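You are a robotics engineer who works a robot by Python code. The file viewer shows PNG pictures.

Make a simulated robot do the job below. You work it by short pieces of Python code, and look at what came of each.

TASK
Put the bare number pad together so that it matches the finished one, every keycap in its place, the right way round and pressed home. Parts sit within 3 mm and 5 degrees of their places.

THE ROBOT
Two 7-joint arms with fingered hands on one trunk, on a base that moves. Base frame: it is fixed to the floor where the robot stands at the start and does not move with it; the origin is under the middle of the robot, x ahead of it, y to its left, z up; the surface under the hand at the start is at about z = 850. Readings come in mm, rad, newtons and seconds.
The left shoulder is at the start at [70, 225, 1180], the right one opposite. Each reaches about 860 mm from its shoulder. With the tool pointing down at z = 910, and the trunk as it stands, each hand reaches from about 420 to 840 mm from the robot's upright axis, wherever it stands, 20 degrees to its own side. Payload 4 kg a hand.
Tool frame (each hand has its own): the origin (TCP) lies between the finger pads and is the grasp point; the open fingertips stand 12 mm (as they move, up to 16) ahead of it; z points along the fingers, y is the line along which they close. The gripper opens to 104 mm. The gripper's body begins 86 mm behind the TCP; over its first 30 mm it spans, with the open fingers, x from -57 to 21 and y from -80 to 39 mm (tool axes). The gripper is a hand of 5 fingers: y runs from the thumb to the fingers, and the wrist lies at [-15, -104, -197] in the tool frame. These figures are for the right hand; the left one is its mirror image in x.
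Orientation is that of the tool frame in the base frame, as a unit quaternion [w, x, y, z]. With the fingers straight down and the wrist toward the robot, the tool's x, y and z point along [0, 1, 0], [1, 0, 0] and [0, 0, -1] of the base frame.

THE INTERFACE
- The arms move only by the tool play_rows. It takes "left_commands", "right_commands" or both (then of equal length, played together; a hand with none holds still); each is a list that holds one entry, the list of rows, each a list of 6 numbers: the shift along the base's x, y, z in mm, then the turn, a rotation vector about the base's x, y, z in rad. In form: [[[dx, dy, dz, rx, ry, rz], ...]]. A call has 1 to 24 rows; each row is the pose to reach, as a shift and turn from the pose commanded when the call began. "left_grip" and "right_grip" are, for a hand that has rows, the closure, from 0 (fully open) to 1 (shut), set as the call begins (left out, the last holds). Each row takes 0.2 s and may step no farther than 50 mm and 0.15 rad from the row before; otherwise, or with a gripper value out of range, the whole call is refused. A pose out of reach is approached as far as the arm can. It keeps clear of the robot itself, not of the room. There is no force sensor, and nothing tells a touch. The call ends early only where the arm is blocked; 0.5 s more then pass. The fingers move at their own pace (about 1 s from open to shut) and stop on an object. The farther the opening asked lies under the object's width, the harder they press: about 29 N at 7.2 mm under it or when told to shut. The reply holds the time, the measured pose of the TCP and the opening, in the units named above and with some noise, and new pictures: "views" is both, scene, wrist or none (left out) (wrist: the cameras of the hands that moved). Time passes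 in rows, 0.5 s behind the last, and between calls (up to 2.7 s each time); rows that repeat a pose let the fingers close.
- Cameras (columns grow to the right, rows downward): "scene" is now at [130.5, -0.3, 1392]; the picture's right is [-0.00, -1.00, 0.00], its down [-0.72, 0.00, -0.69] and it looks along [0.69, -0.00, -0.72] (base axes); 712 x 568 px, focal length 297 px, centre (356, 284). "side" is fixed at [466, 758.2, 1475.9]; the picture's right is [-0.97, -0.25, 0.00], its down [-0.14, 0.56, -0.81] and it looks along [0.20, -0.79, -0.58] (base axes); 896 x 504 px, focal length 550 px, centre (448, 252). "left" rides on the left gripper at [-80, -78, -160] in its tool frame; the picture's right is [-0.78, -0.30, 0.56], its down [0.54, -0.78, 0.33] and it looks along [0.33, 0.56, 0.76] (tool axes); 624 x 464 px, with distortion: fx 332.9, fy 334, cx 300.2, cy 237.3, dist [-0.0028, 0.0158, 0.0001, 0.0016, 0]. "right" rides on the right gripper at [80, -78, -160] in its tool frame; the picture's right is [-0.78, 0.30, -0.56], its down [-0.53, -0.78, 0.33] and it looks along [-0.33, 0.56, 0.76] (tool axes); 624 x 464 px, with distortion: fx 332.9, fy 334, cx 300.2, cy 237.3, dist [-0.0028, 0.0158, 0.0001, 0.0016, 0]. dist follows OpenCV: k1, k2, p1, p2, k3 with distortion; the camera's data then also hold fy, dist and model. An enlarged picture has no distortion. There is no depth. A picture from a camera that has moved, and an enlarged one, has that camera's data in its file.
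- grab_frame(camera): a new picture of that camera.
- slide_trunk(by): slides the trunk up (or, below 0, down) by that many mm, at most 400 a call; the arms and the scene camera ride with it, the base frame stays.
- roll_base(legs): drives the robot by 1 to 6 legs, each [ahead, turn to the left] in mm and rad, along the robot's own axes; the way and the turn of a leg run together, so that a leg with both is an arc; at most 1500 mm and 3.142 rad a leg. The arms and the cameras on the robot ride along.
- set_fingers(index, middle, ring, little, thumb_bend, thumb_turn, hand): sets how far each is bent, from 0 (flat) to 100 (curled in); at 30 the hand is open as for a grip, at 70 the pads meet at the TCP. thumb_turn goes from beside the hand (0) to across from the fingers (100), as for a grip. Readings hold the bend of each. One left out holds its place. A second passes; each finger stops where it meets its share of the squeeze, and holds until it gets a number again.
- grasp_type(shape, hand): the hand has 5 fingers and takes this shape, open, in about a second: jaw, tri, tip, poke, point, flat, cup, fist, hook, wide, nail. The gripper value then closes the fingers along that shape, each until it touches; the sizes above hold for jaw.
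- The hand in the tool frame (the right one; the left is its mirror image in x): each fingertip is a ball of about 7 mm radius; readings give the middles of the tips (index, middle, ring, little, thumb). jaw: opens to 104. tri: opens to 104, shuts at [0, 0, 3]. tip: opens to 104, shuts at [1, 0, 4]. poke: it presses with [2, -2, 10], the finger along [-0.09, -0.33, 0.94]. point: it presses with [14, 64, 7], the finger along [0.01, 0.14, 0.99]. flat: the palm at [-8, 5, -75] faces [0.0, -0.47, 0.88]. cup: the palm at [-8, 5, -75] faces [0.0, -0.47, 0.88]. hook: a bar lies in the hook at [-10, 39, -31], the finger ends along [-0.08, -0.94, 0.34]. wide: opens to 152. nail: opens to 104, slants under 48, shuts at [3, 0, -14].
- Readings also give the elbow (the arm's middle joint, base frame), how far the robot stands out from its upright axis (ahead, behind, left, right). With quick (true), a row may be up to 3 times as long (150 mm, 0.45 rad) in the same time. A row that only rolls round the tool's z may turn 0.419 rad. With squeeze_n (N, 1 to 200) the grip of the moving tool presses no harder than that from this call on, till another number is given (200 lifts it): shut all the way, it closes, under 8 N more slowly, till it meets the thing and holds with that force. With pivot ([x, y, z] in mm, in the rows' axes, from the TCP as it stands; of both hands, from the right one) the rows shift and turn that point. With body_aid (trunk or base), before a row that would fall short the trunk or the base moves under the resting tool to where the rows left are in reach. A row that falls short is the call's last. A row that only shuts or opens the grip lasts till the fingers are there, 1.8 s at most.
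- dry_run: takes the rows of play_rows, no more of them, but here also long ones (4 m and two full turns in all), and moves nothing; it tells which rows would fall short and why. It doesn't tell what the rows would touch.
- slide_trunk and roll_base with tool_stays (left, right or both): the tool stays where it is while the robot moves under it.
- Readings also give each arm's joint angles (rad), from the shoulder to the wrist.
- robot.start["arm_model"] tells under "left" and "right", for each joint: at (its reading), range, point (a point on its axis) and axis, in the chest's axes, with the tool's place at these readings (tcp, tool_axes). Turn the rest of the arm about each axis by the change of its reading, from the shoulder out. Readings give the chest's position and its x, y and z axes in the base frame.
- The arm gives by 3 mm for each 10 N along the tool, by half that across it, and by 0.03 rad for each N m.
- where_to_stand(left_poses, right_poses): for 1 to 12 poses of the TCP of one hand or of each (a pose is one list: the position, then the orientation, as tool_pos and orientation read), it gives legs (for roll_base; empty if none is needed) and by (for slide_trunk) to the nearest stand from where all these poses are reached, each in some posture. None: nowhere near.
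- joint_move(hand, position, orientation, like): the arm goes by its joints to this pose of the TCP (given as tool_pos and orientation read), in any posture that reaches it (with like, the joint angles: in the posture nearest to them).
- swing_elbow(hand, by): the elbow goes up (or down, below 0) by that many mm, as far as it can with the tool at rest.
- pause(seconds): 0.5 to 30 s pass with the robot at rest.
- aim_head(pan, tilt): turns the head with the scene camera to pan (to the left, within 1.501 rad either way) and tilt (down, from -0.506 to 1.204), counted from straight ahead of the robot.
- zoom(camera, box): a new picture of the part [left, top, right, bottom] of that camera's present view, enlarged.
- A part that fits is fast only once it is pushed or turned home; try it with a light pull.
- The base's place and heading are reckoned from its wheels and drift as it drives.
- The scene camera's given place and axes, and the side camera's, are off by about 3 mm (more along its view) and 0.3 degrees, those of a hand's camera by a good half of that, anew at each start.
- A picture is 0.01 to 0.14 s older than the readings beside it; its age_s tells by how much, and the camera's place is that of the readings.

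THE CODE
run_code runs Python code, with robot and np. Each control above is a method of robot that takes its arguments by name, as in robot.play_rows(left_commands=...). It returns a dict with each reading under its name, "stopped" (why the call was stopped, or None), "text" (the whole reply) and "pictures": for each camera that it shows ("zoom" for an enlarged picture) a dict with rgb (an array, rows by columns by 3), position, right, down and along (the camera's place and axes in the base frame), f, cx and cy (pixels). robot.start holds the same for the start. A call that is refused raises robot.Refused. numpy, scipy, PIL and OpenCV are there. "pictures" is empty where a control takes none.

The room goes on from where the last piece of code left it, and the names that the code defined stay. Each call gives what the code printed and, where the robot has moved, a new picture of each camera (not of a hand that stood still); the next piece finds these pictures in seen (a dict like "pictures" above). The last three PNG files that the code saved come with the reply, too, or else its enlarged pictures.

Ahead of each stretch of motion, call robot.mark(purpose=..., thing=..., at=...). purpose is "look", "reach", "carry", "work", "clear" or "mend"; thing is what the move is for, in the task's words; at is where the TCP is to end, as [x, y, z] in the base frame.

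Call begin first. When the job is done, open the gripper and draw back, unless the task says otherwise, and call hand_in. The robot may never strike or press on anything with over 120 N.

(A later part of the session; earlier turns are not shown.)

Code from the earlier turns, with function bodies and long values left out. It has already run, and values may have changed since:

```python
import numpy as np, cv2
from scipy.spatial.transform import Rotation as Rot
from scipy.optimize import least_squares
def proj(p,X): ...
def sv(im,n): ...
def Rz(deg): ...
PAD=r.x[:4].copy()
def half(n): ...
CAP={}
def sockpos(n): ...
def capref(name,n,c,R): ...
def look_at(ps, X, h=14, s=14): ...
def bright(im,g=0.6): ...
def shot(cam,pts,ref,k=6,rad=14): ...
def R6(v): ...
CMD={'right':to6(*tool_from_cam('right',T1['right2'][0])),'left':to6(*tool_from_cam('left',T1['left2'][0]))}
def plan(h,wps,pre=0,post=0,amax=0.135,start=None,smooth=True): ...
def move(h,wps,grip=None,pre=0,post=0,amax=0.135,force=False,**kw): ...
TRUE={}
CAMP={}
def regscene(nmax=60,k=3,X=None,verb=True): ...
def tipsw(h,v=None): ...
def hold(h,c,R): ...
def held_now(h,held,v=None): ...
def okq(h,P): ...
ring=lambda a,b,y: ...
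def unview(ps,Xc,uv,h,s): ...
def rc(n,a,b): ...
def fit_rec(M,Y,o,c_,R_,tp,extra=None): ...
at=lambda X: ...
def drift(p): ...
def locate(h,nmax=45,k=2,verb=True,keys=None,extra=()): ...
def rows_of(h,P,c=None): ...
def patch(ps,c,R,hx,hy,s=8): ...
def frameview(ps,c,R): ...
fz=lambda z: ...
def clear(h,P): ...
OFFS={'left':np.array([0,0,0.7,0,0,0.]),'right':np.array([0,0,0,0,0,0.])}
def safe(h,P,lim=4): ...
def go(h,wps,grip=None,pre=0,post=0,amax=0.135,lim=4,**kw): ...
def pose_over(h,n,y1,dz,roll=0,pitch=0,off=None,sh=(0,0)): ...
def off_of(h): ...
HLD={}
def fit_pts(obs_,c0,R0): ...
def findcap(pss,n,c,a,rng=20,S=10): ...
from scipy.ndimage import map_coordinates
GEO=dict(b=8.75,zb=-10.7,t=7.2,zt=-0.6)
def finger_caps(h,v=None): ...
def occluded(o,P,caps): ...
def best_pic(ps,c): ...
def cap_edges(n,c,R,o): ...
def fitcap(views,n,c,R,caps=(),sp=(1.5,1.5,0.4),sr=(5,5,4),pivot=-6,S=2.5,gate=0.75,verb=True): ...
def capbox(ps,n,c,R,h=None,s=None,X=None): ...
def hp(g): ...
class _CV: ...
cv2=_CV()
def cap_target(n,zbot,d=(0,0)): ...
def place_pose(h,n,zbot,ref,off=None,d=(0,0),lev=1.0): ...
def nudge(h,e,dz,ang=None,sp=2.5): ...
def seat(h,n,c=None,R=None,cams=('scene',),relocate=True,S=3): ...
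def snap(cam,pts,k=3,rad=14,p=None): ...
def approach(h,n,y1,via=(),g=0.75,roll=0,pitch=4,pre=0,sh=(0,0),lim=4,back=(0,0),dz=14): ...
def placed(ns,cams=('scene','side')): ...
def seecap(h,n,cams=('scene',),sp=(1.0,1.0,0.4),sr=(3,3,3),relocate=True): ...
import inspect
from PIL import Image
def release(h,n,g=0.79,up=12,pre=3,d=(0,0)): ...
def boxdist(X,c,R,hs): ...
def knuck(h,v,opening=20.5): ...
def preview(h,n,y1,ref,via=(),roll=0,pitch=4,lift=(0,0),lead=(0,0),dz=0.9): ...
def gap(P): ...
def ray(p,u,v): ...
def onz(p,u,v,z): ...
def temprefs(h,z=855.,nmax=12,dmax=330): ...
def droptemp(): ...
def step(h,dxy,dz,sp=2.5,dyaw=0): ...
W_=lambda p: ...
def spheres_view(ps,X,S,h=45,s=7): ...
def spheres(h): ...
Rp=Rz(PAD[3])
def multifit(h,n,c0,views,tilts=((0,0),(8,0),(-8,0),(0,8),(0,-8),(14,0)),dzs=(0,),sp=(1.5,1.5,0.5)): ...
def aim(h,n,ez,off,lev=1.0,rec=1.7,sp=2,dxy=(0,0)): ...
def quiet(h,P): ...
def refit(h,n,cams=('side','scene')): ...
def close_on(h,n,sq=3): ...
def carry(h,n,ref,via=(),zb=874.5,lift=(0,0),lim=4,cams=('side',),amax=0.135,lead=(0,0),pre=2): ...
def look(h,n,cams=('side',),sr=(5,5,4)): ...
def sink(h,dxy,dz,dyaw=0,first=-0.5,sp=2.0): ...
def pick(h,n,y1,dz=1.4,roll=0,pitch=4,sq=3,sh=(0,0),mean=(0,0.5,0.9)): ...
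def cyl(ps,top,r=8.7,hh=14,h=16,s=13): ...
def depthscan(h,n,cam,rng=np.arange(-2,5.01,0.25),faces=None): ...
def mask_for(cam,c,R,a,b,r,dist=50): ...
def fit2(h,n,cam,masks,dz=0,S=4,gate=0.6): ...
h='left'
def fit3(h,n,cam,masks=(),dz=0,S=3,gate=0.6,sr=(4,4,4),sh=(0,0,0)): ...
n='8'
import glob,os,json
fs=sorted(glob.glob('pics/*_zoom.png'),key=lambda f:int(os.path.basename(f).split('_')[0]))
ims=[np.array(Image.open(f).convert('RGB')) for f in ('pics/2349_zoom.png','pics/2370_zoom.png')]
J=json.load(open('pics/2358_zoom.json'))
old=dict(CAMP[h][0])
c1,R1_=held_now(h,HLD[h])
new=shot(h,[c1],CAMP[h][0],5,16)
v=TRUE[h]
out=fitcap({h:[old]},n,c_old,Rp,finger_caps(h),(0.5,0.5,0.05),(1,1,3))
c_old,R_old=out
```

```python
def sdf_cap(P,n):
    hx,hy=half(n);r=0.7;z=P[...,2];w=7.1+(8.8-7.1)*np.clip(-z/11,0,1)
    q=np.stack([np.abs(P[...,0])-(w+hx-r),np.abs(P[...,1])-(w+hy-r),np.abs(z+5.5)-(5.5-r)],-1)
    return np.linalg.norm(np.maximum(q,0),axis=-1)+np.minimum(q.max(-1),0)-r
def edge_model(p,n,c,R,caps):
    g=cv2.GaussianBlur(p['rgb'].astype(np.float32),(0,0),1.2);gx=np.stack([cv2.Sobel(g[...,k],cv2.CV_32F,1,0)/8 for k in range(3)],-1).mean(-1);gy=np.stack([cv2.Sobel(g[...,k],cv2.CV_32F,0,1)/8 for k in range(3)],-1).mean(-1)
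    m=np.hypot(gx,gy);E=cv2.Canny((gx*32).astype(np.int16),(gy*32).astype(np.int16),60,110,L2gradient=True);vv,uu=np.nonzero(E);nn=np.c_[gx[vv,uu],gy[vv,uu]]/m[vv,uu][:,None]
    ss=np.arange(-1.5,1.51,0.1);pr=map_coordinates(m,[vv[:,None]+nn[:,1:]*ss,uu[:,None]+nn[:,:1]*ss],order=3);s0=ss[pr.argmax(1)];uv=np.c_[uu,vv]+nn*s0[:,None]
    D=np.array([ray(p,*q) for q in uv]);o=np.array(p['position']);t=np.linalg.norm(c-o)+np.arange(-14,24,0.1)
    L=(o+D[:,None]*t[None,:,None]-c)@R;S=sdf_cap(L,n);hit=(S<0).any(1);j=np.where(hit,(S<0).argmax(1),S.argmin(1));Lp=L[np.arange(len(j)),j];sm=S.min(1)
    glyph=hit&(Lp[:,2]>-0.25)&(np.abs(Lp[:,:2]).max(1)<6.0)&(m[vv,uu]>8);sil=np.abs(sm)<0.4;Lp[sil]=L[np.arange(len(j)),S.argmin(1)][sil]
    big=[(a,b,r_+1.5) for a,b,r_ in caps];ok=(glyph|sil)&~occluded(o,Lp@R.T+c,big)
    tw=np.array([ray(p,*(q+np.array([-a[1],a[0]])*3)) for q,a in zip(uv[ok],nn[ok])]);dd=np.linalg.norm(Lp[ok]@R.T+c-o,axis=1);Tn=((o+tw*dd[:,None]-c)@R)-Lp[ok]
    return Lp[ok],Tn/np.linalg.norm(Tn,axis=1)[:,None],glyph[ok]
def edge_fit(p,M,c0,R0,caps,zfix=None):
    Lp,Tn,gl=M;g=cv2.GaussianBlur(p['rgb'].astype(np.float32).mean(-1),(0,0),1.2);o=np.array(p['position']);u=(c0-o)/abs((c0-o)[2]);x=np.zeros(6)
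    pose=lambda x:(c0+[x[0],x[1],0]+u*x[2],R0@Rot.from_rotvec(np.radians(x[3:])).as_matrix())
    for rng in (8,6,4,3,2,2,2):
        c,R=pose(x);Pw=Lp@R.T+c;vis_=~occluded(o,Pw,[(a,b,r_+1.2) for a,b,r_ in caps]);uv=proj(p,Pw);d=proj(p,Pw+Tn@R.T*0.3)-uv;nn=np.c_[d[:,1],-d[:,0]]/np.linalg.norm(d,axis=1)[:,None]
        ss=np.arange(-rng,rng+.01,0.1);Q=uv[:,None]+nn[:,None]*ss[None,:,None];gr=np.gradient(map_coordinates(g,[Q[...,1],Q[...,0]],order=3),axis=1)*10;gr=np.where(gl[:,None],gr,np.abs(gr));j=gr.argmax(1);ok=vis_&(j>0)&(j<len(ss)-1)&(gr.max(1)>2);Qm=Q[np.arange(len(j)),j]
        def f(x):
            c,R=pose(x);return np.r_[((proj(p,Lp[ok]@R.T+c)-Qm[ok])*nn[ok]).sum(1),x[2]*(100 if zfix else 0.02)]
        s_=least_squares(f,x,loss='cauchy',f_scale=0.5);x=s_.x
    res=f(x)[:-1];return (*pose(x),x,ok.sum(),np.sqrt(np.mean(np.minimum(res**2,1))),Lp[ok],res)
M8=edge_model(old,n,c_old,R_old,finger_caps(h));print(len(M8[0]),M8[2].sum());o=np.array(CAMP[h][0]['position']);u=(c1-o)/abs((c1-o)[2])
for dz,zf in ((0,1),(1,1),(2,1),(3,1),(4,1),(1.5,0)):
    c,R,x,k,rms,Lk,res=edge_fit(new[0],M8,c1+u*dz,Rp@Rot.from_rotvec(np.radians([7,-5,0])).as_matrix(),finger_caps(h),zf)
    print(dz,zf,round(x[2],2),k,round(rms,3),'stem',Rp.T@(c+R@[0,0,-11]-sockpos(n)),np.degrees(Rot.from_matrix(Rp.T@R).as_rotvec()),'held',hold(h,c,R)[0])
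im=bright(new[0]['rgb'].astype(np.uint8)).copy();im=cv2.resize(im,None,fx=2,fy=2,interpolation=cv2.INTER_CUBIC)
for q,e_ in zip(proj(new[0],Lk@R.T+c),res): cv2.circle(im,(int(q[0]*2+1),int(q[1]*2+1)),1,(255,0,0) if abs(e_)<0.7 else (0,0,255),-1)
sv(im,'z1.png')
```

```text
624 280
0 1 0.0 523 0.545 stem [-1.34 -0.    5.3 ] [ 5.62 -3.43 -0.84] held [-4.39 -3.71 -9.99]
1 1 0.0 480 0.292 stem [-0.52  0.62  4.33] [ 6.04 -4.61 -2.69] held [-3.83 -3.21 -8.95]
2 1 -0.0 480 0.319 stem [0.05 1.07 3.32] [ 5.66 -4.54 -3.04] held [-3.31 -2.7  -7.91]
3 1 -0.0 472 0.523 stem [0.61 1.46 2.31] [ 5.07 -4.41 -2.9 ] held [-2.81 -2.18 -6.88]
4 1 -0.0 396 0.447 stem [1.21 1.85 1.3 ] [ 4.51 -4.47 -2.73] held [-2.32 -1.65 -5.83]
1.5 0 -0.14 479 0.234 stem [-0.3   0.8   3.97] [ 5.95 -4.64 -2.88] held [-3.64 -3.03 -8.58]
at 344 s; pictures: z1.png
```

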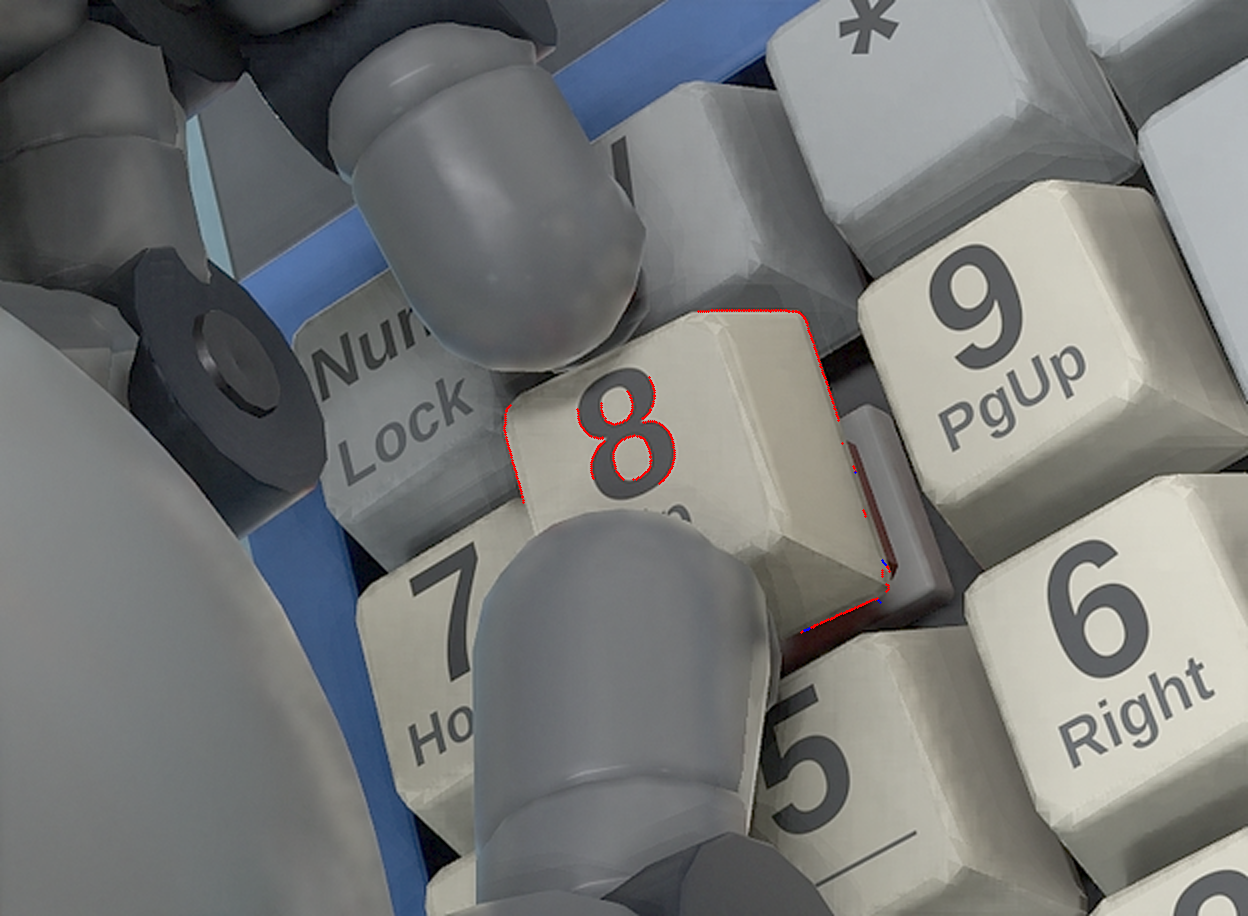

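```python
HLD[h]=hold(h,c,R);MODEL={'8':M8}
def precise(h,n,relocate=True,zfix=0):
    if relocate: locate(h,verb=False)
    c0,R0=held_now(h,HLD[h]);p=shot(h,[c0],CAMP[h][0],4 if sum(half(n)) else 5,16+sum(half(n)))[0];o=np.array(p['position']);u=(c0-o)/abs((c0-o)[2]);best=None;Rp=Rz(PAD[3])
    for dz in (0,0.8,-0.8):
        r_=edge_fit(p,MODEL[n],c0+u*dz,R0,finger_caps(h),zfix)
        if best is None or r_[4]<best[4]: best=r_
    c,R,x,k,rms,Lk,res=best;HLD[h]=hold(h,c,R);e=Rp.T@(c+R@[0,0,-11]-sockpos(n));ang=np.degrees(Rot.from_matrix(Rp.T@R).as_rotvec())
    print('n',k,'rms',round(rms,3),'stem',e,'ang',ang,'held',HLD[h][0],'balls',[Rp.T@(t-sockpos(n)) for t in tipsw(h)])
    im=bright(p['rgb'].astype(np.uint8)).copy()
    for q,e_ in zip(proj(p,Lk@R.T+c),res): cv2.circle(im,(int(q[0]+.5),int(q[1]+.5)),0,(255,0,0) if abs(e_)<0.7 else (0,0,255),-1)
    sv(im,'z1.png');return e,ang
w=aim(h,n,0.6,(0.45,0.6,1.0),lev=0.9);print(w-CMD[h])
move(h,[(w,1.6)],amax=0.05);e,ang=precise(h,n)
```

```text
[ 0.13 -0.78 -3.23  2.78 -4.36 -5.22]
left n 3 cmd [604.29  15.33 872.99  -2.95  -0.37  -5.19] read-cmd [-2.09  0.17  2.31  0.5  -0.17 -0.01] w 8.0 tips [-4.0, 10.7, -13.5] [-1.5, -15.4, -14.5] chest z 1087.2
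left true [604.06  14.63 873.64  -2.73  -0.61  -5.2 ] true-cmd [-0.22 -0.69  0.65  0.23 -0.24 -0.01]
n 517 rms 0.432 stem [-1.42 -2.08  1.92] ang [ 0.24  0.67 -0.88] held [ -4.4   -3.83 -10.16] balls [array([13.2 , -0.58, 16.05]), array([-12.99,   0.46,  17.1 ])]
at 345 s; pictures: scene, left, side, z1.png
```

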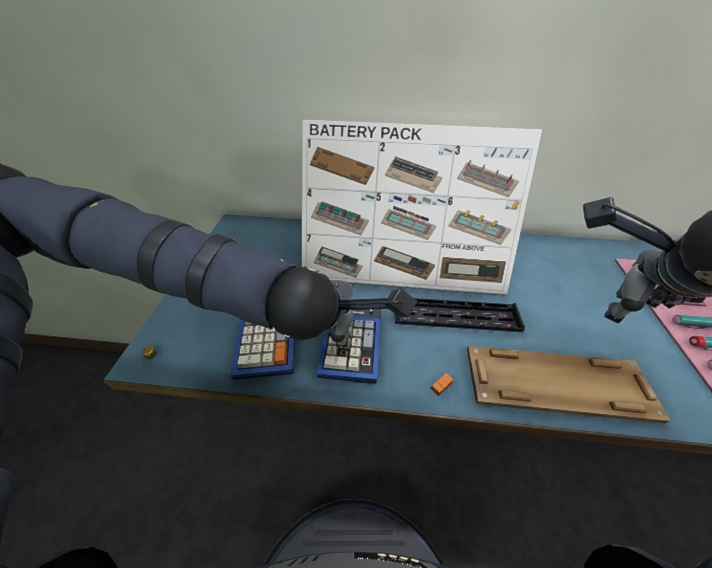

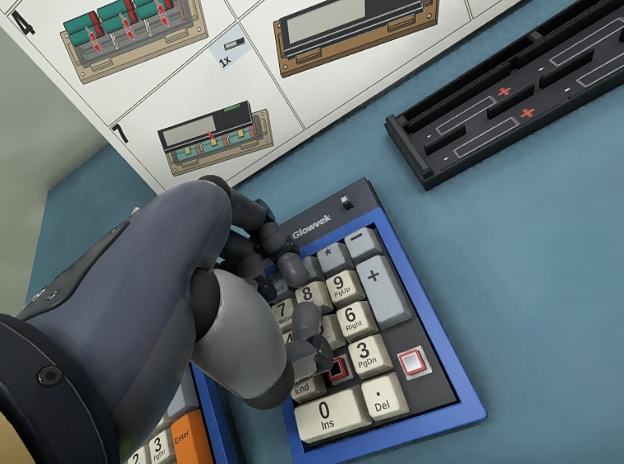

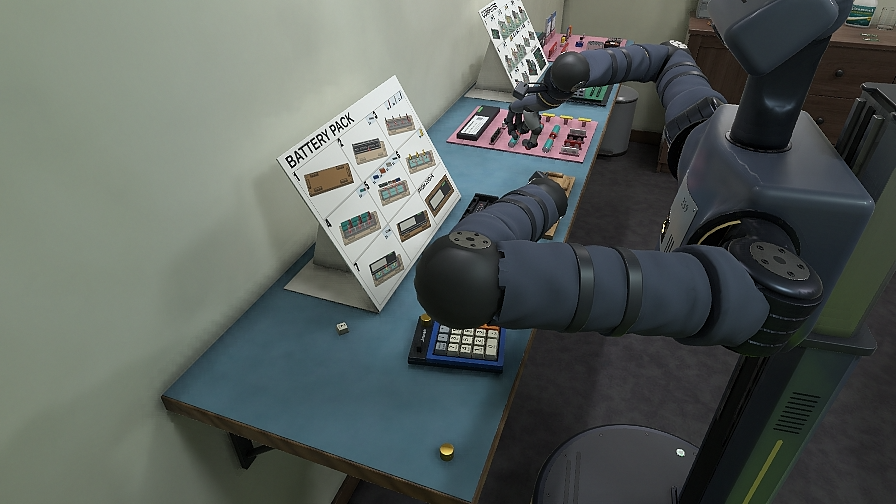

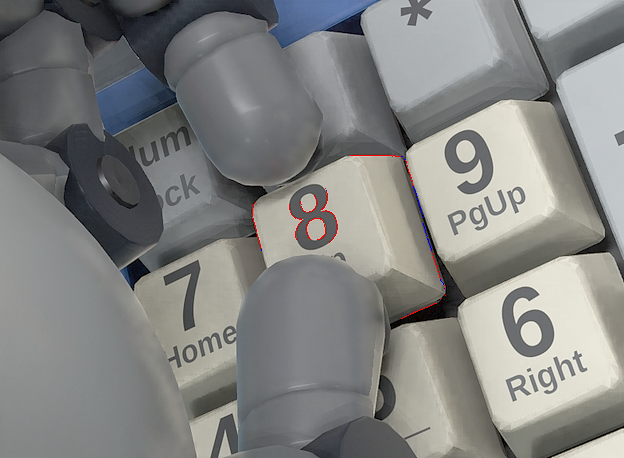

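```python
src=inspect.getsource(edge_fit).replace('def edge_fit(p,M,c0,R0,caps,zfix=None):','def edge_fit(p,M,c0,R0,caps,zfix=None,rngs=(8,6,4,3,2,2,2)):').replace('for rng in (8,6,4,3,2,2,2):','for rng in rngs:');exec(src)
def precise(h,n,relocate=True,zfix=0,rngs=(3,2,1.5,1.5),wide=False):
    if relocate: locate(h,verb=False)
    c0,R0=held_now(h,HLD[h]);p=shot(h,[c0],CAMP[h][0],4 if sum(half(n)) else 5,16+sum(half(n)))[0];o=np.array(p['position']);u=(c0-o)/abs((c0-o)[2]);best=None;Rp=Rz(PAD[3]);cands=[(c0,R0,rngs)]
    out=fitcap({h:[p]},n,c0,R0,finger_caps(h),(1.5,1.5,0.3),(5,5,4),S=3.5,gate=0.65,verb=False)
    if out is not None: cands+=[(out[0]+u*dz,out[1],(6,4,3,2,1.5)) for dz in ((0,1,2,3,-1) if wide else (0,))]+[(out[0],R0,(4,3,2,1.5))]
    for c_,R_,rg in cands:
        r_=edge_fit(p,MODEL[n],c_,R_,finger_caps(h),zfix,rg);good=(np.abs(r_[6])<0.35).sum()
        if best is None or good>best[0]: best=(good,r_)
    c,R,x,k,rms,Lk,res=best[1];HLD[h]=hold(h,c,R);e=Rp.T@(c+R@[0,0,-11]-sockpos(n));ang=np.degrees(Rot.from_matrix(Rp.T@R).as_rotvec())
    print('n',k,best[0],'rms',round(rms,3),'stem',e,'ang',ang,'held',HLD[h][0],'balls',[Rp.T@(t-sockpos(n)) for t in tipsw(h)])
    im=bright(p['rgb'].astype(np.uint8)).copy()
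    for q,e_ in zip(proj(p,Lk@R.T+c),res): cv2.circle(im,(int(q[0]+.5),int(q[1]+.5)),0,(255,0,0) if abs(e_)<0.7 else (0,0,255),-1)
    sv(im,'z1.png');return e,ang
HLD[h]=(np.array([-3.64,-3.03,-8.58]),R6(v).T@Rp@Rot.from_rotvec(np.radians([5.95,-4.64,-2.88])).as_matrix())
e,ang=precise(h,n,relocate=False)
```

```text
n 507 368 rms 0.409 stem [-1.41 -2.07  1.89] ang [ 0.28  0.65 -0.91] held [ -4.38  -3.82 -10.13] balls [array([13.2 , -0.58, 16.05]), array([-12.99,   0.46,  17.1 ])]
at 345 s; pictures: z1.png
```

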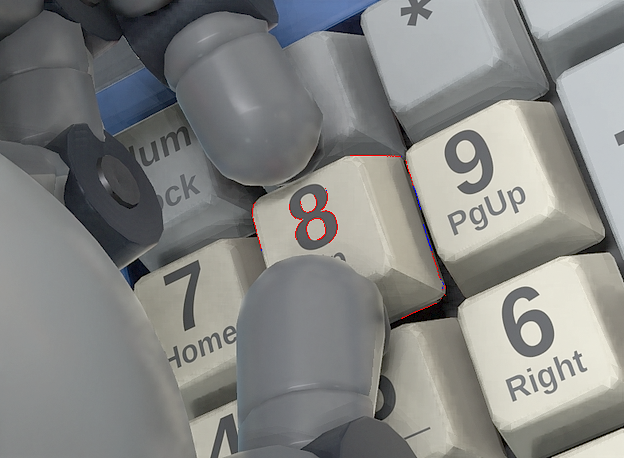

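```python
Lp,Tn,gl=M8;keep=~((Lp[:,1]<-7.5)&(Lp[:,2]<-8))
p=shot(h,[held_now(h,HLD[h])[0]],CAMP[h][0],5,16)[0];c2,R2_=held_now(h,HLD[h]);o=np.array(p['position']);u=(c2-o)/abs((c2-o)[2])
for nm_,k_ in (('no right base',keep),('glyph+left',gl|(Lp[:,1]>5)),('all',keep|True)):
    M_=(Lp[k_],Tn[k_],gl[k_]);line=[]
    for dz in (-0.5,0,0.5,1,1.5,2,2.5,3):
        r_=edge_fit(p,M_,c2+u*dz,R2_,finger_caps(h),1,(3,2,1.5));line.append((dz,int(r_[3]),round(float(r_[4]),3)))
    print(nm_,line)
regscene(30,verb=False);pc=shot('scene',[c2],CAMP['scene'][0],6,20)
sv(np.hstack([capbox(pc,n,c2+u*d,R2_,h=20) for d in (0,1.55)]+[bright(look_at([p],c2-[0,0,5],15,14)[0])]),'z1.png')
```

```text
no right base [(-0.5, 373, 0.309), (0, 375, 0.239), (0.5, 375, 0.289), (1, 363, 0.302), (1.5, 329, 0.144), (2, 337, 0.19), (2.5, 337, 0.167), (3, 371, 0.337)]
glyph+left [(-0.5, 275, 0.143), (0, 276, 0.126), (0.5, 276, 0.114), (1, 276, 0.101), (1.5, 279, 0.092), (2, 280, 0.091), (2.5, 280, 0.09), (3, 280, 0.097)]
all [(-0.5, 500, 0.434), (0, 507, 0.41), (0.5, 501, 0.419), (1, 502, 0.503), (1.5, 432, 0.219), (2, 440, 0.269), (2.5, 445, 0.321), (3, 448, 0.384)]
at 345 s; pictures: z1.png
```

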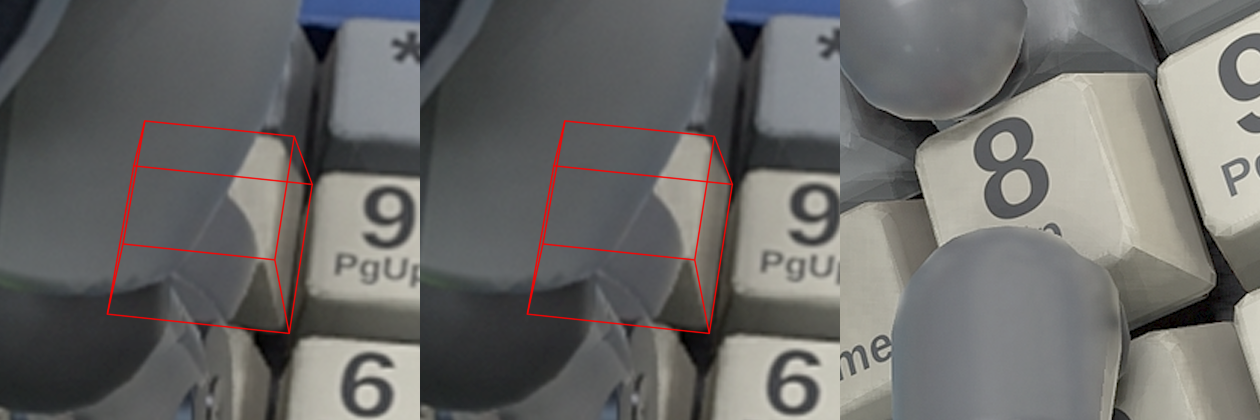

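```python
HLD[h]=hold(h,c2+u*1.55,R2_);MODEL['8']=tuple(a[keep] for a in M8)
step(h,(0.25,0.6),-1.0,1.0);e,ang=precise(h,n,zfix=1)
regscene(30,verb=False);c2,R2_=held_now(h,HLD[h]);sv(capbox(shot('scene',[c2],CAMP['scene'][0],6,20),n,c2,R2_,h=16),'z2.png')
```

```text
left n 2 cmd [604.6   15.9  871.99  -2.95  -0.37  -5.19] read-cmd [-1.3   0.6   0.81  0.5  -0.17 -0.01] w 8.0 tips [-4.0, 10.7, -13.5] [-1.5, -15.4, -14.5] chest z 1087.2
left true [604.64  15.66 872.55  -2.78  -0.56  -5.16] true-cmd [ 0.04 -0.24  0.56  0.17 -0.19  0.03]
n 332 317 rms 0.187 stem [-0.14 -0.23 -0.76] ang [ 1.09 -0.01 -0.32] held [-3.68 -3.08 -8.65] balls [array([13.65,  0.48, 14.97]), array([-12.54,   1.55,  15.99])]
at 346 s; pictures: scene, side, z1.png, z2.png
```

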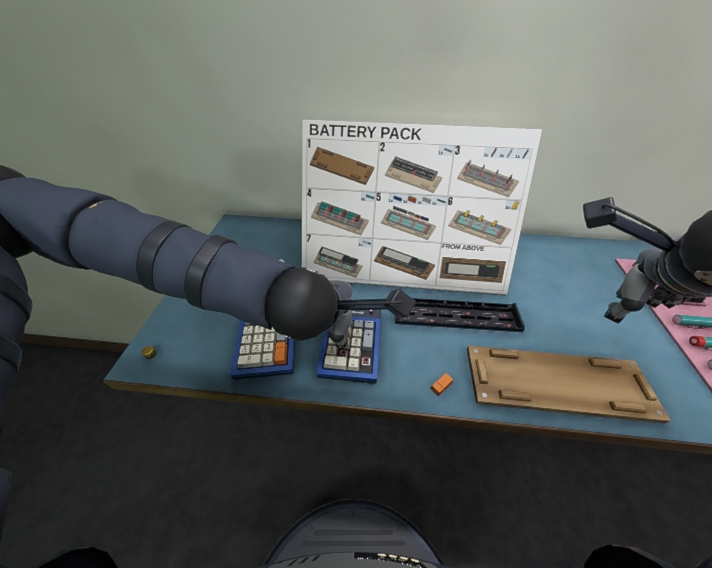

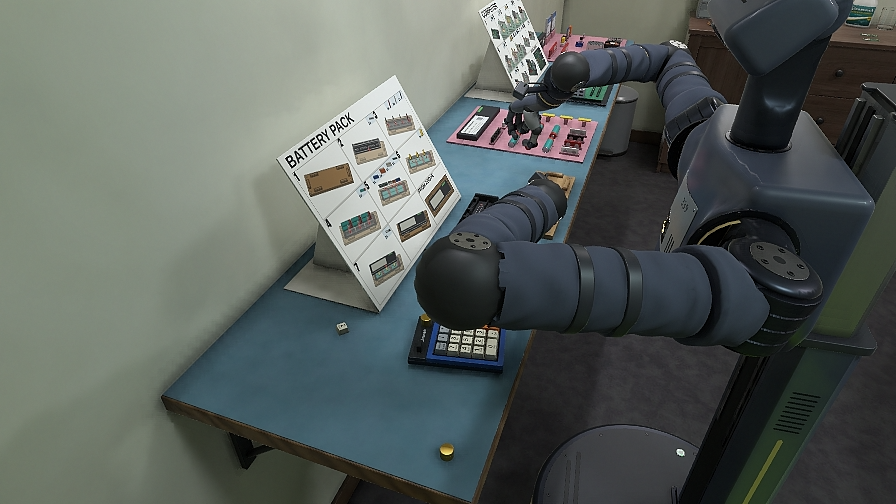

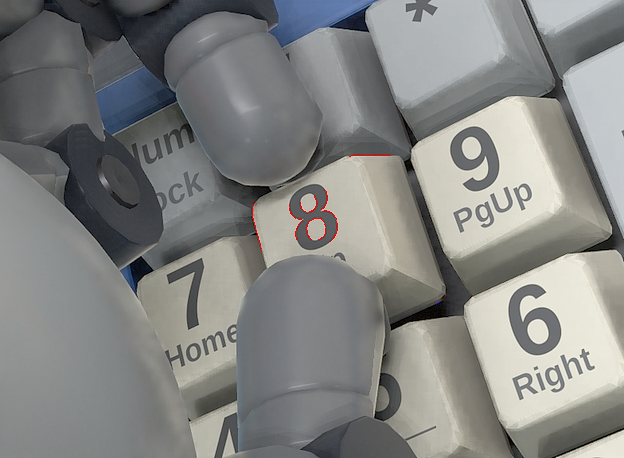

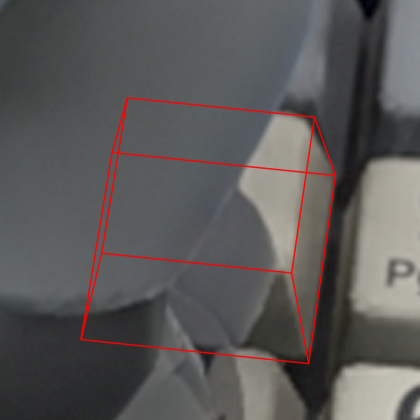

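```python
step(h,(0,-0.15),-2.8,1.5);e,ang=precise(h,n,zfix=1)
regscene(30,verb=False);c2,R2_=held_now(h,HLD[h]);sv(capbox(shot('scene',[c2],CAMP['scene'][0],6,20),n,c2,R2_,h=16),'z2.png')
```

```text
left n 2 cmd [604.58  15.75 869.19  -2.95  -0.37  -5.19] read-cmd [-1.48  0.45  2.11  0.42 -0.08 -0.09] w 8.1 tips [-4.0, 10.7, -13.5] [-1.5, -15.4, -14.5] chest z 1087.2
left true [604.53  15.75 870.13  -2.79  -0.51  -5.16] true-cmd [-0.05  0.01  0.94  0.17 -0.15  0.03]
n 362 347 rms 0.162 stem [-0.32 -0.28 -3.18] ang [-0.48 -0.02 -0.87] held [-3.51 -3.12 -8.66] balls [array([13.53,  0.56, 12.56]), array([-12.67,   1.63,  13.56])]
at 346 s; pictures: scene, side, z1.png, z2.png
```

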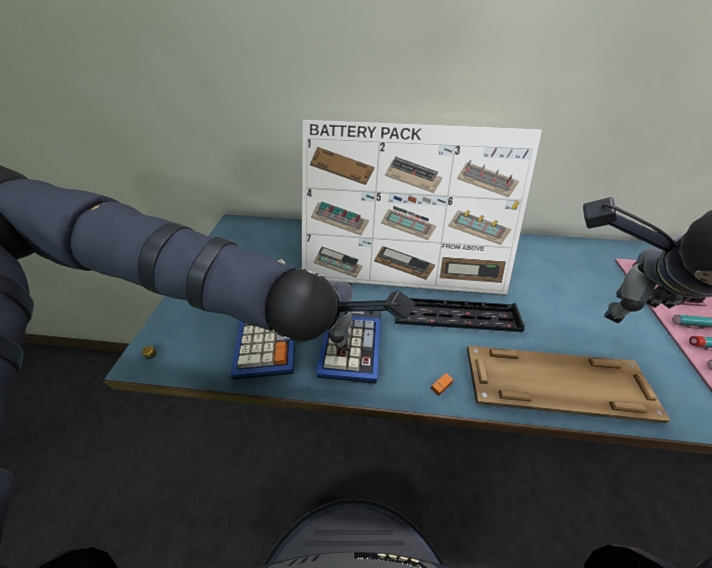

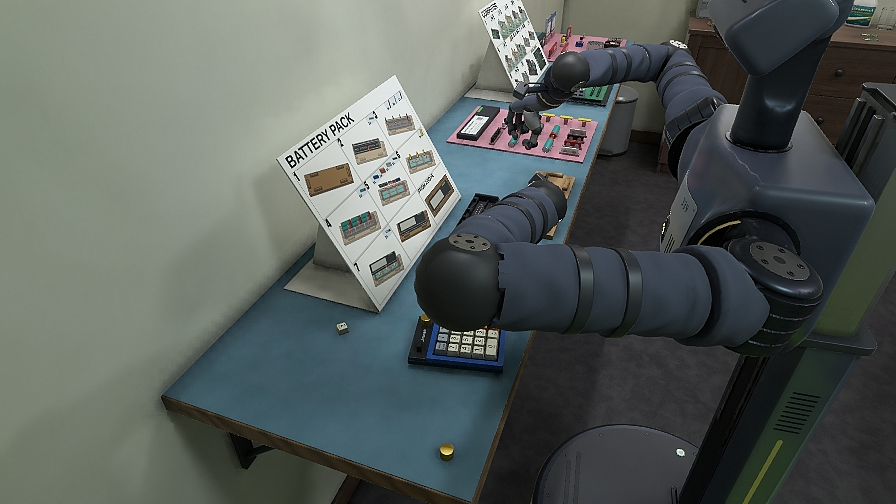

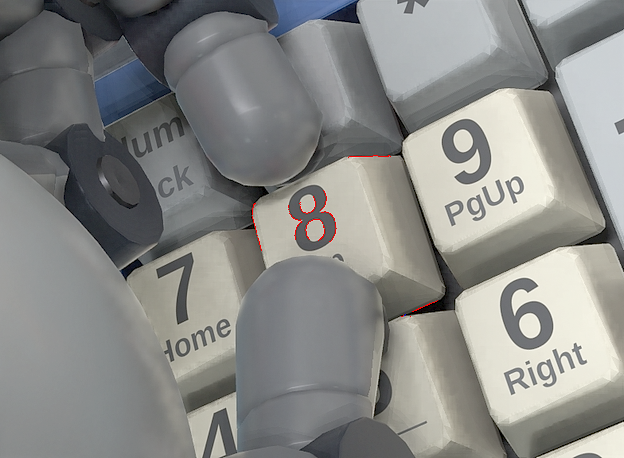

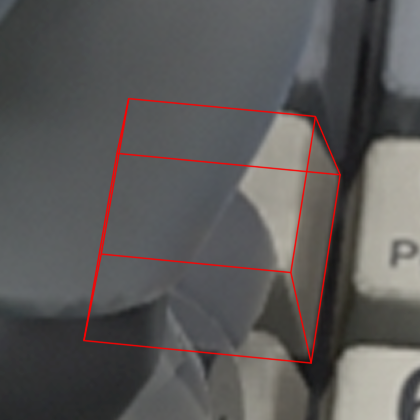

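```python
release(h,'8',0.82);n='2';y1=CAP[n][3]+90;s=CMD[h].copy();OFFS['left']=np.array([0.3,0.2,0.6,0,0,-0.1])
via=[s+[8,14,26,-3,2,2],np.array([700,175,912,-30,4,0]),np.array([772,188,893,-45,4,0])]
g,w2,P2=preview(h,n,y1,84,via=[np.array([765,190,900,-40,4,0]),np.array([660,130,910,10,4,0])],dz=2.5,lift=(-6,8),lead=(4,6))
P=plan(h,[(v,40) for v in via]+[(g+[-6,8,29,0,0,0],40),(g,15)]);print(clear(h,P),clear(h,P2),quiet(h,np.vstack([P,P2])))
im=approach(h,n,y1,via=via,g=0.77,back=(-6,8));sv(im,'z1.png');sv(placed('8/5',('scene',)),'z2.png')
```

```text
left n 5 cmd [604.58  15.75 881.19  -2.95  -0.37  -5.19] read-cmd [ 0.12  1.15  2.31  0.5  -0.17 -0.01] w 20.0 tips [-3.1, 17.2, -12.6] [-2.6, -18.0, -15.2] chest z 1087.2
{'poster': (23, 'mcp', 11), 'wall': (123, 'mcp4', 11), 'table': (-23, 'tknuck', 11)} {'poster': (22, 'mcp', 0), 'wall': (123, 'mcp4', 0), 'table': (-13, 'tknuck', 0)} ok
left n 12 cmd [799.13 162.06 858.41 -47.31   4.     0.1 ] read-cmd [-3.53  0.94  3.39  0.38 -0.04 -0.06] w 22.2 tips [-2.2, 19.2, -13.0] [-2.3, -19.4, -15.1] chest z 1082.5
left true [797.98 161.83 860.22 -47.09   3.86   0.32] true-cmd [-1.15 -0.23  1.81  0.22 -0.14  0.22]
fit 2 d [-0.17  0.11 -0.    0.01  0.04  0.1 ] views [('left', 0.96, 51, 42)]
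balls [array([ 0.56, 20.31, 15.41]), array([  0.82, -18.34,  14.91])]
fit 8 d [ 0.04 -0.09  0.03 -0.51  0.04 -0.55] views [('scene', 0.91, 42, 37)]
  seat 8 [ 0.05 -0.  ] z 876.63 ang [-0.51  0.04 -0.55]
fit / d [-0.03  0.09 -0.17 -0.45 -0.03 -0.1 ] views [('scene', 0.89, 41, 38)]
  seat / [-0.04  0.17] z 876.42 ang [-0.45 -0.03 -0.1 ]
fit 5 d [ 0.08 -0.11  0.22 -0.52  0.    0.29] views [('scene', 0.92, 50, 49)]
  seat 5 [ 0.08 -0.02] z 876.81 ang [-0.52  0.    0.29]
at 351 s; pictures: scene, left, side, z1.png, z2.png
```

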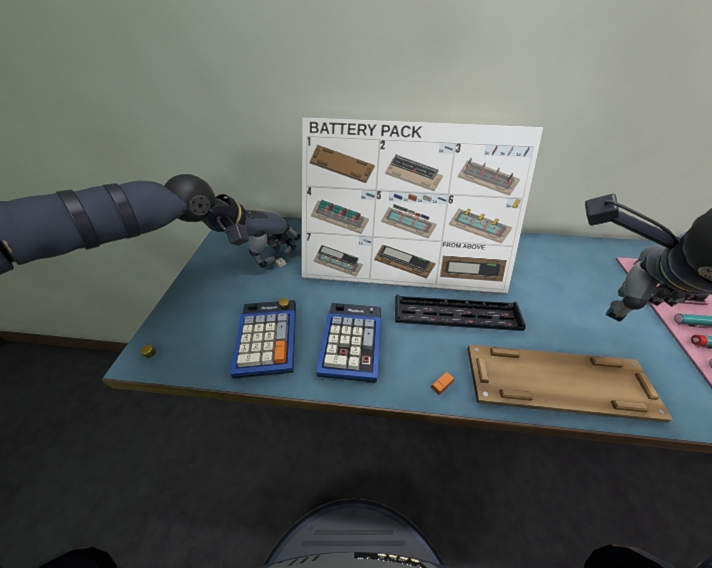

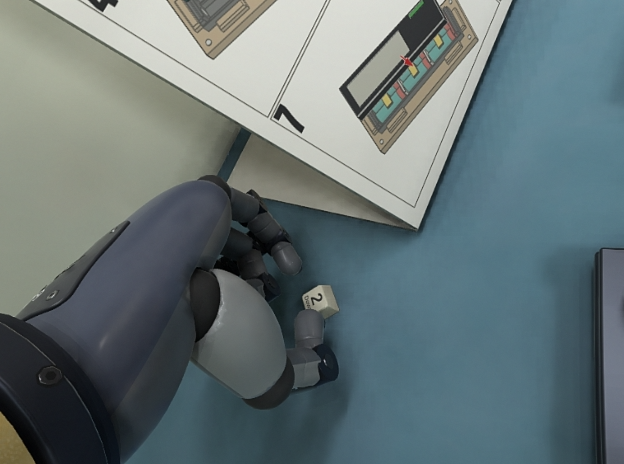

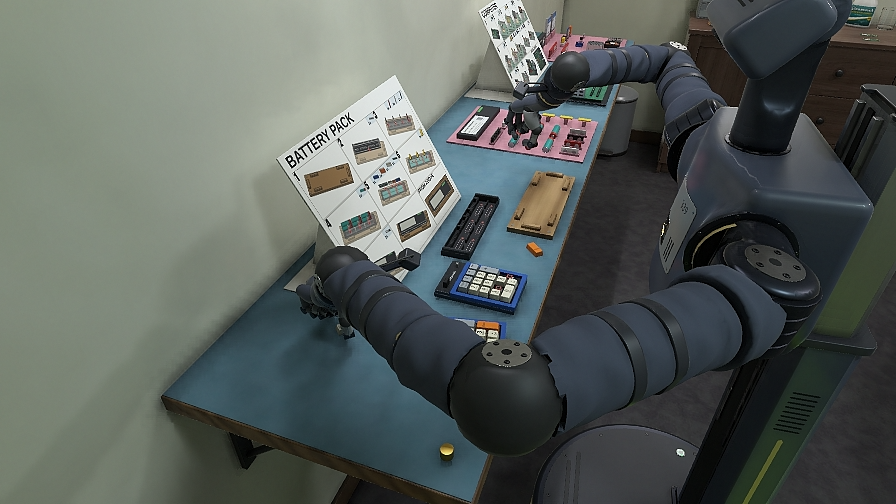

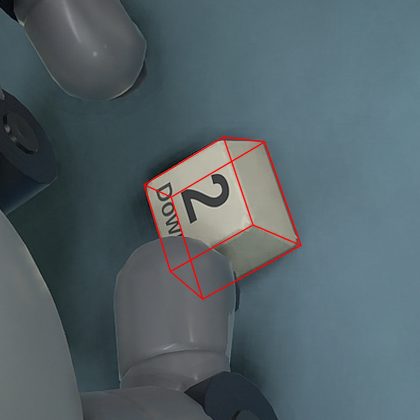

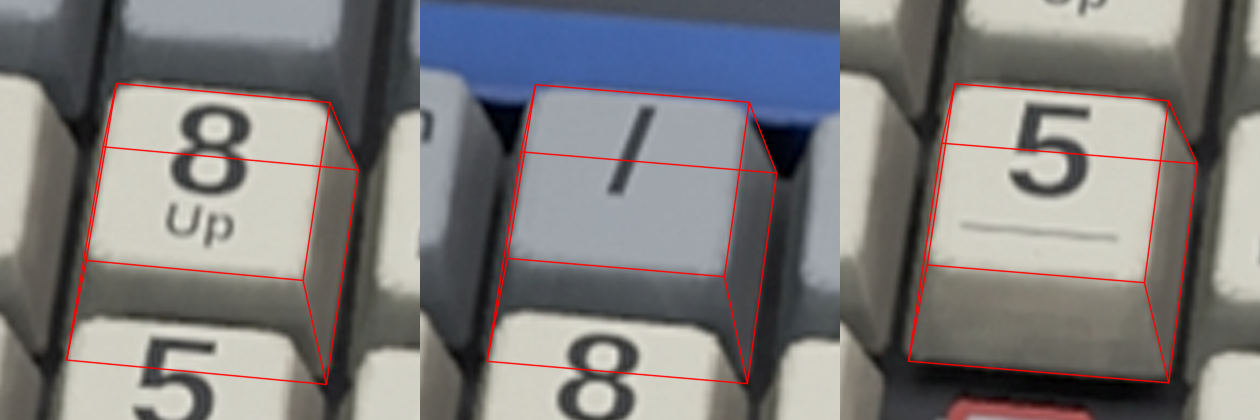

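```python
capref('K8','8',cap_target('8',865.5),Rz(PAD[3]-0.5))
sv(pick(h,n,y1,dz=3.0,pitch=4,mean=(-0.3,0.2,1.2)),'z1.png')
def keepmodel(h,n):
    c,R=held_now(h,HLD[h]);p=shot(h,[c],CAMP[h][0],4 if sum(half(n)) else 5,16+sum(half(n)))[0];MODEL[n]=edge_model(p,n,c,R,finger_caps(h));print('model',len(MODEL[n][0]),MODEL[n][2].sum())
keepmodel(h,n)
```

```text
left n 3 cmd [800.15 162.28 846.2  -47.53   4.14  -0.22] read-cmd [-2.15  1.42  2.6   0.13  0.18  0.25] w 22.2 tips [-2.2, 19.2, -13.0] [-2.3, -19.4, -15.1] chest z 1082.5
left n 1 cmd [800.15 162.28 846.2  -47.53   4.14  -0.22] read-cmd [-2.25  1.92  2.6   0.24  0.03  0.19] w 12.6 tips [-2.9, 11.7, -13.5] [-3.1, -16.2, -14.4] chest z 1082.5
left true [799.32 161.65 847.23 -47.45   4.06  -0.18] true-cmd [-0.83 -0.62  1.03  0.08 -0.08  0.03]
fit 2 d [-1.05  0.64 -0.    0.02  1.42 -2.01] views [('left', 0.84, 41, 37)]
balls [array([ 0.76, 13.17,  2.51]), array([  1.89, -14.7 ,   1.45])]
held [ -1.65  -1.58 -11.95]
model 943 626
at 354 s; pictures: scene, left, side, z1.png
```

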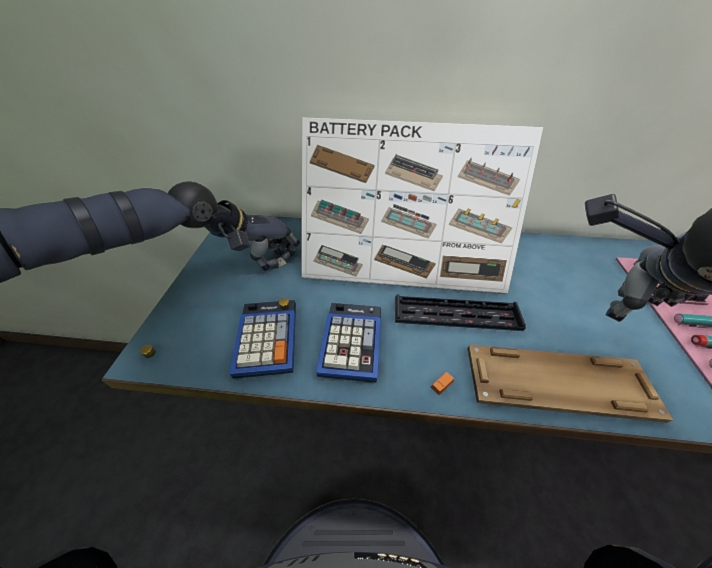

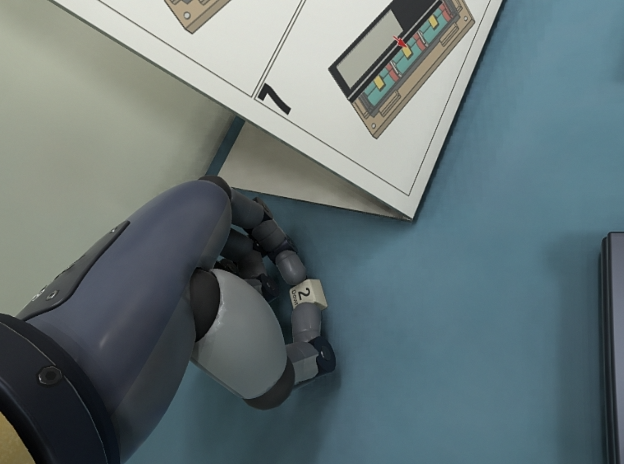

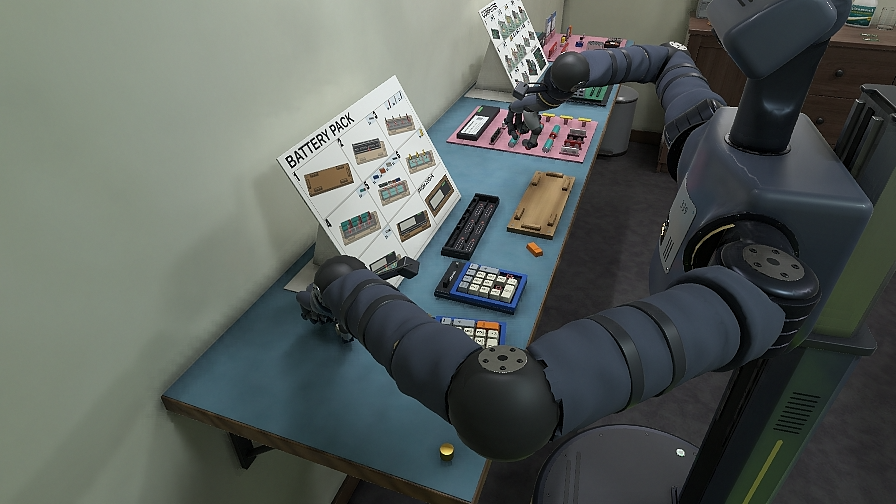

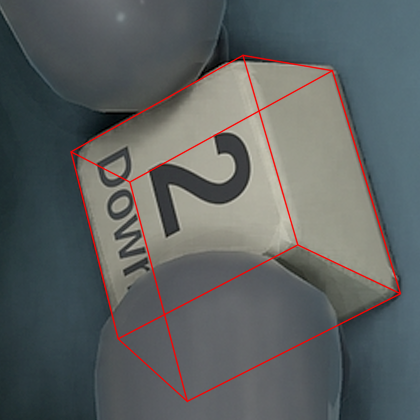

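```python
c,R=held_now(h,HLD[h]);p=shot(h,[c],CAMP[h][0],5,16)
out=fitcap({h:p},n,c,Rz(CAP[n][3]-2),finger_caps(h),(1.5,1.5,0.05),(0.1,0.1,3));HLD[h]=hold(h,*out);keepmodel(h,n)
OFFS['left']=np.array([0.2,0.6,0.8,0,0,-0.1])
w=place_pose(h,n,876,84,OFFS[h]);robot.mark(purpose='carry',thing='keycap 2',at=(w[:3]-[0,0,7]).round().tolist());s=CMD[h].copy()
go(h,[(s+[0,0,10,0,0,0],5),(s+[-6,8,32,0,0,0],24),(np.array([765,190,900,-40,4,0]),40),(np.array([660,130,910,10,4,0]),40),(w+[4,6,22,0,0,0],40),(w+[0,0,6,0,0,0],16),(w,4)],pre=2,amax=0.14)
e,ang=precise(h,n,wide=True)
```

```text
fit 2 d [-0.05  0.02 -0.    0.    0.02 -0.12] views [('left', 0.94, 41, 37)]
model 1038 623
left n 29 cmd [562.33  19.27 874.38  85.9    4.06  -0.1 ] read-cmd [-3.13 -1.47  4.42  0.11 -0.03 -0.45] w 9.5 tips [-3.4, 11.4, -13.2] [-2.3, -15.4, -15.0] chest z 1086.1
left true [562.36  17.98 878.56  85.7    4.19  -0.38] true-cmd [ 0.04 -1.28  4.18 -0.2   0.13 -0.28]
n 763 562 rms 0.389 stem [-1.08 -0.32  2.96] ang [4.81 5.47 2.15] held [-1.58 -1.23 -6.68] balls [array([ 1.38, 10.95, 21.3 ]), array([  1.11, -15.93,  21.13])]
at 361 s; pictures: scene, left, side, z1.png
```

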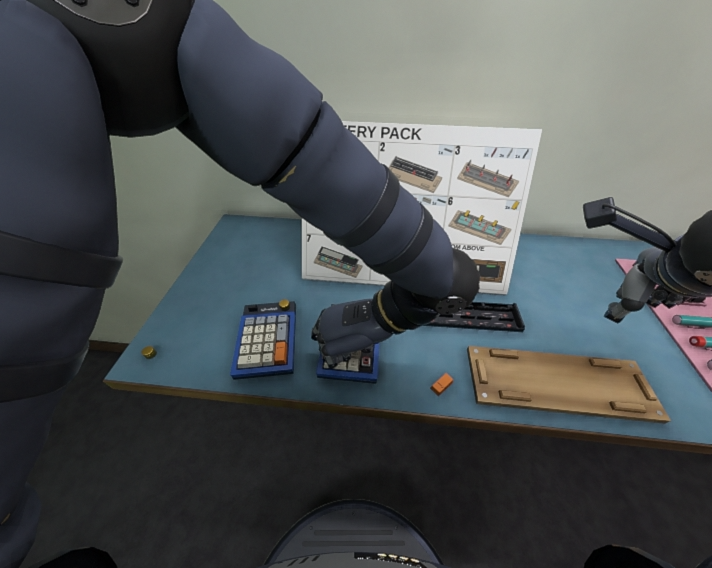

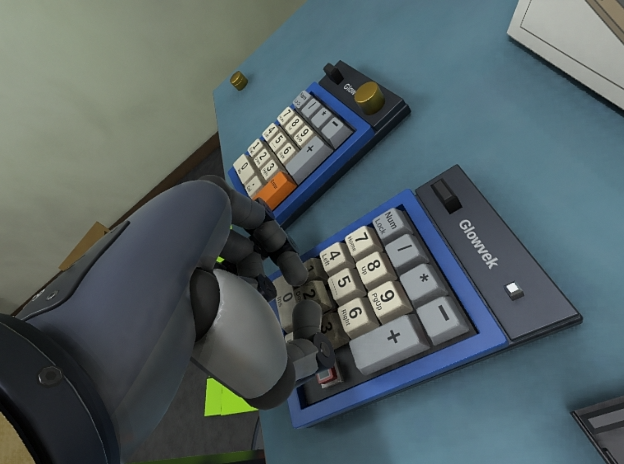

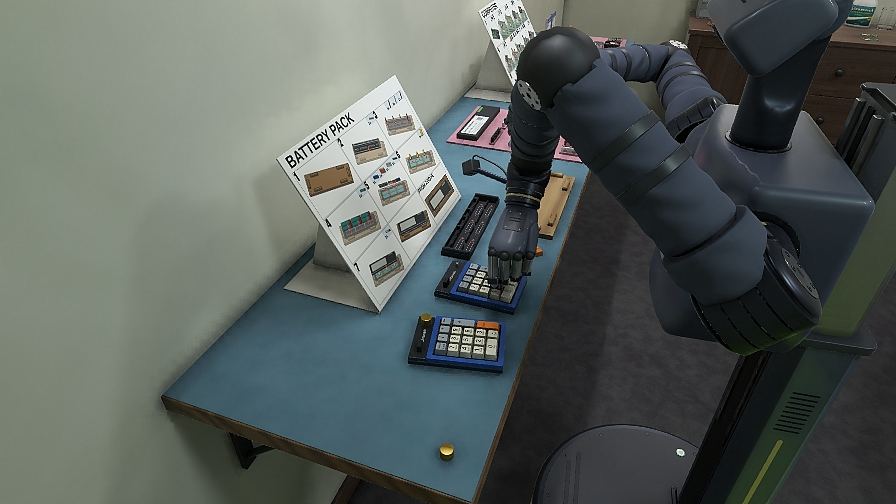

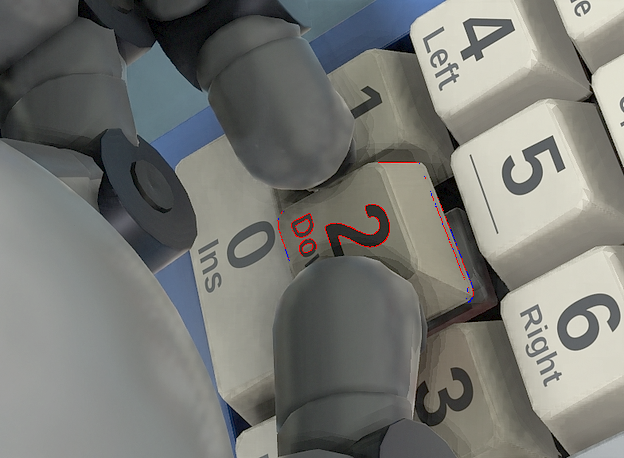

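```python
def scan(h,n,dzs,cams=('side',),show=()):
    Lp,Tn,gl=MODEL[n];c2,R2_=held_now(h,HLD[h]);p=shot(h,[c2],CAMP[h][0],5,16)[0];o=np.array(p['position']);u=(c2-o)/abs((c2-o)[2]);low=Lp[:,2]<-8.5;out={}
    for nm_,k_ in (('no base',~low),('glyph',gl)):
        M_=(Lp[k_],Tn[k_],gl[k_]);line=[]
        for dz in dzs:
            r_=edge_fit(p,M_,c2+u*dz,R2_,finger_caps(h),1,(4,3,2,1.5));line.append((dz,int(r_[3]),round(float(r_[4]),3)));out[nm_,dz]=r_[:2]
        print(nm_,line)
    for dz in dzs:
        c,R=out['no base',dz];print(dz,Rp.T@(c+R@[0,0,-11]-sockpos(n)),np.degrees(Rot.from_matrix(Rp.T@R).as_rotvec()),hold(h,c,R)[0])
    ims=[]
    for k in cams:
        pc=shot(k,[c2],CAMP[k][0],6,20);ims+=[capbox(pc,n,*out['no base',d],h=16) for d in show]
    sv(np.hstack(ims+[bright(look_at([p],c2-[0,0,5],15,14)[0])]),'z1.png');return out
SC=scan(h,n,(-5,-4,-3,-2,-1,0,1),show=(-4,-2,0))
```

```text
no base [(-5, 528, 0.412), (-4, 531, 0.354), (-3, 533, 0.297), (-2, 534, 0.248), (-1, 536, 0.221), (0, 535, 0.213), (1, 535, 0.238)]
glyph [(-5, 444, 0.305), (-4, 449, 0.244), (-3, 449, 0.179), (-2, 450, 0.122), (-1, 451, 0.087), (0, 451, 0.096), (1, 451, 0.143)]
-5 [ 1.94 -3.82  7.89] [1.54 3.28 1.35] [ -4.11  -3.82 -11.87]
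-4 [ 1.34 -3.13  6.9 ] [2.15 3.69 1.53] [ -3.6   -3.31 -10.83]
-3 [ 0.74 -2.44  5.91] [2.76 4.12 1.69] [-3.1  -2.79 -9.79]
-2 [ 0.13 -1.74  4.92] [3.42 4.56 1.86] [-2.59 -2.27 -8.76]
-1 [-0.48 -1.04  3.94] [4.1  5.03 2.05] [-2.09 -1.76 -7.72]
0 [-1.09 -0.34  2.96] [4.77 5.53 2.24] [-1.58 -1.24 -6.68]
1 [-1.7   0.37  1.98] [5.46 6.01 2.42] [-1.07 -0.72 -5.65]
at 361 s; pictures: z1.png
```

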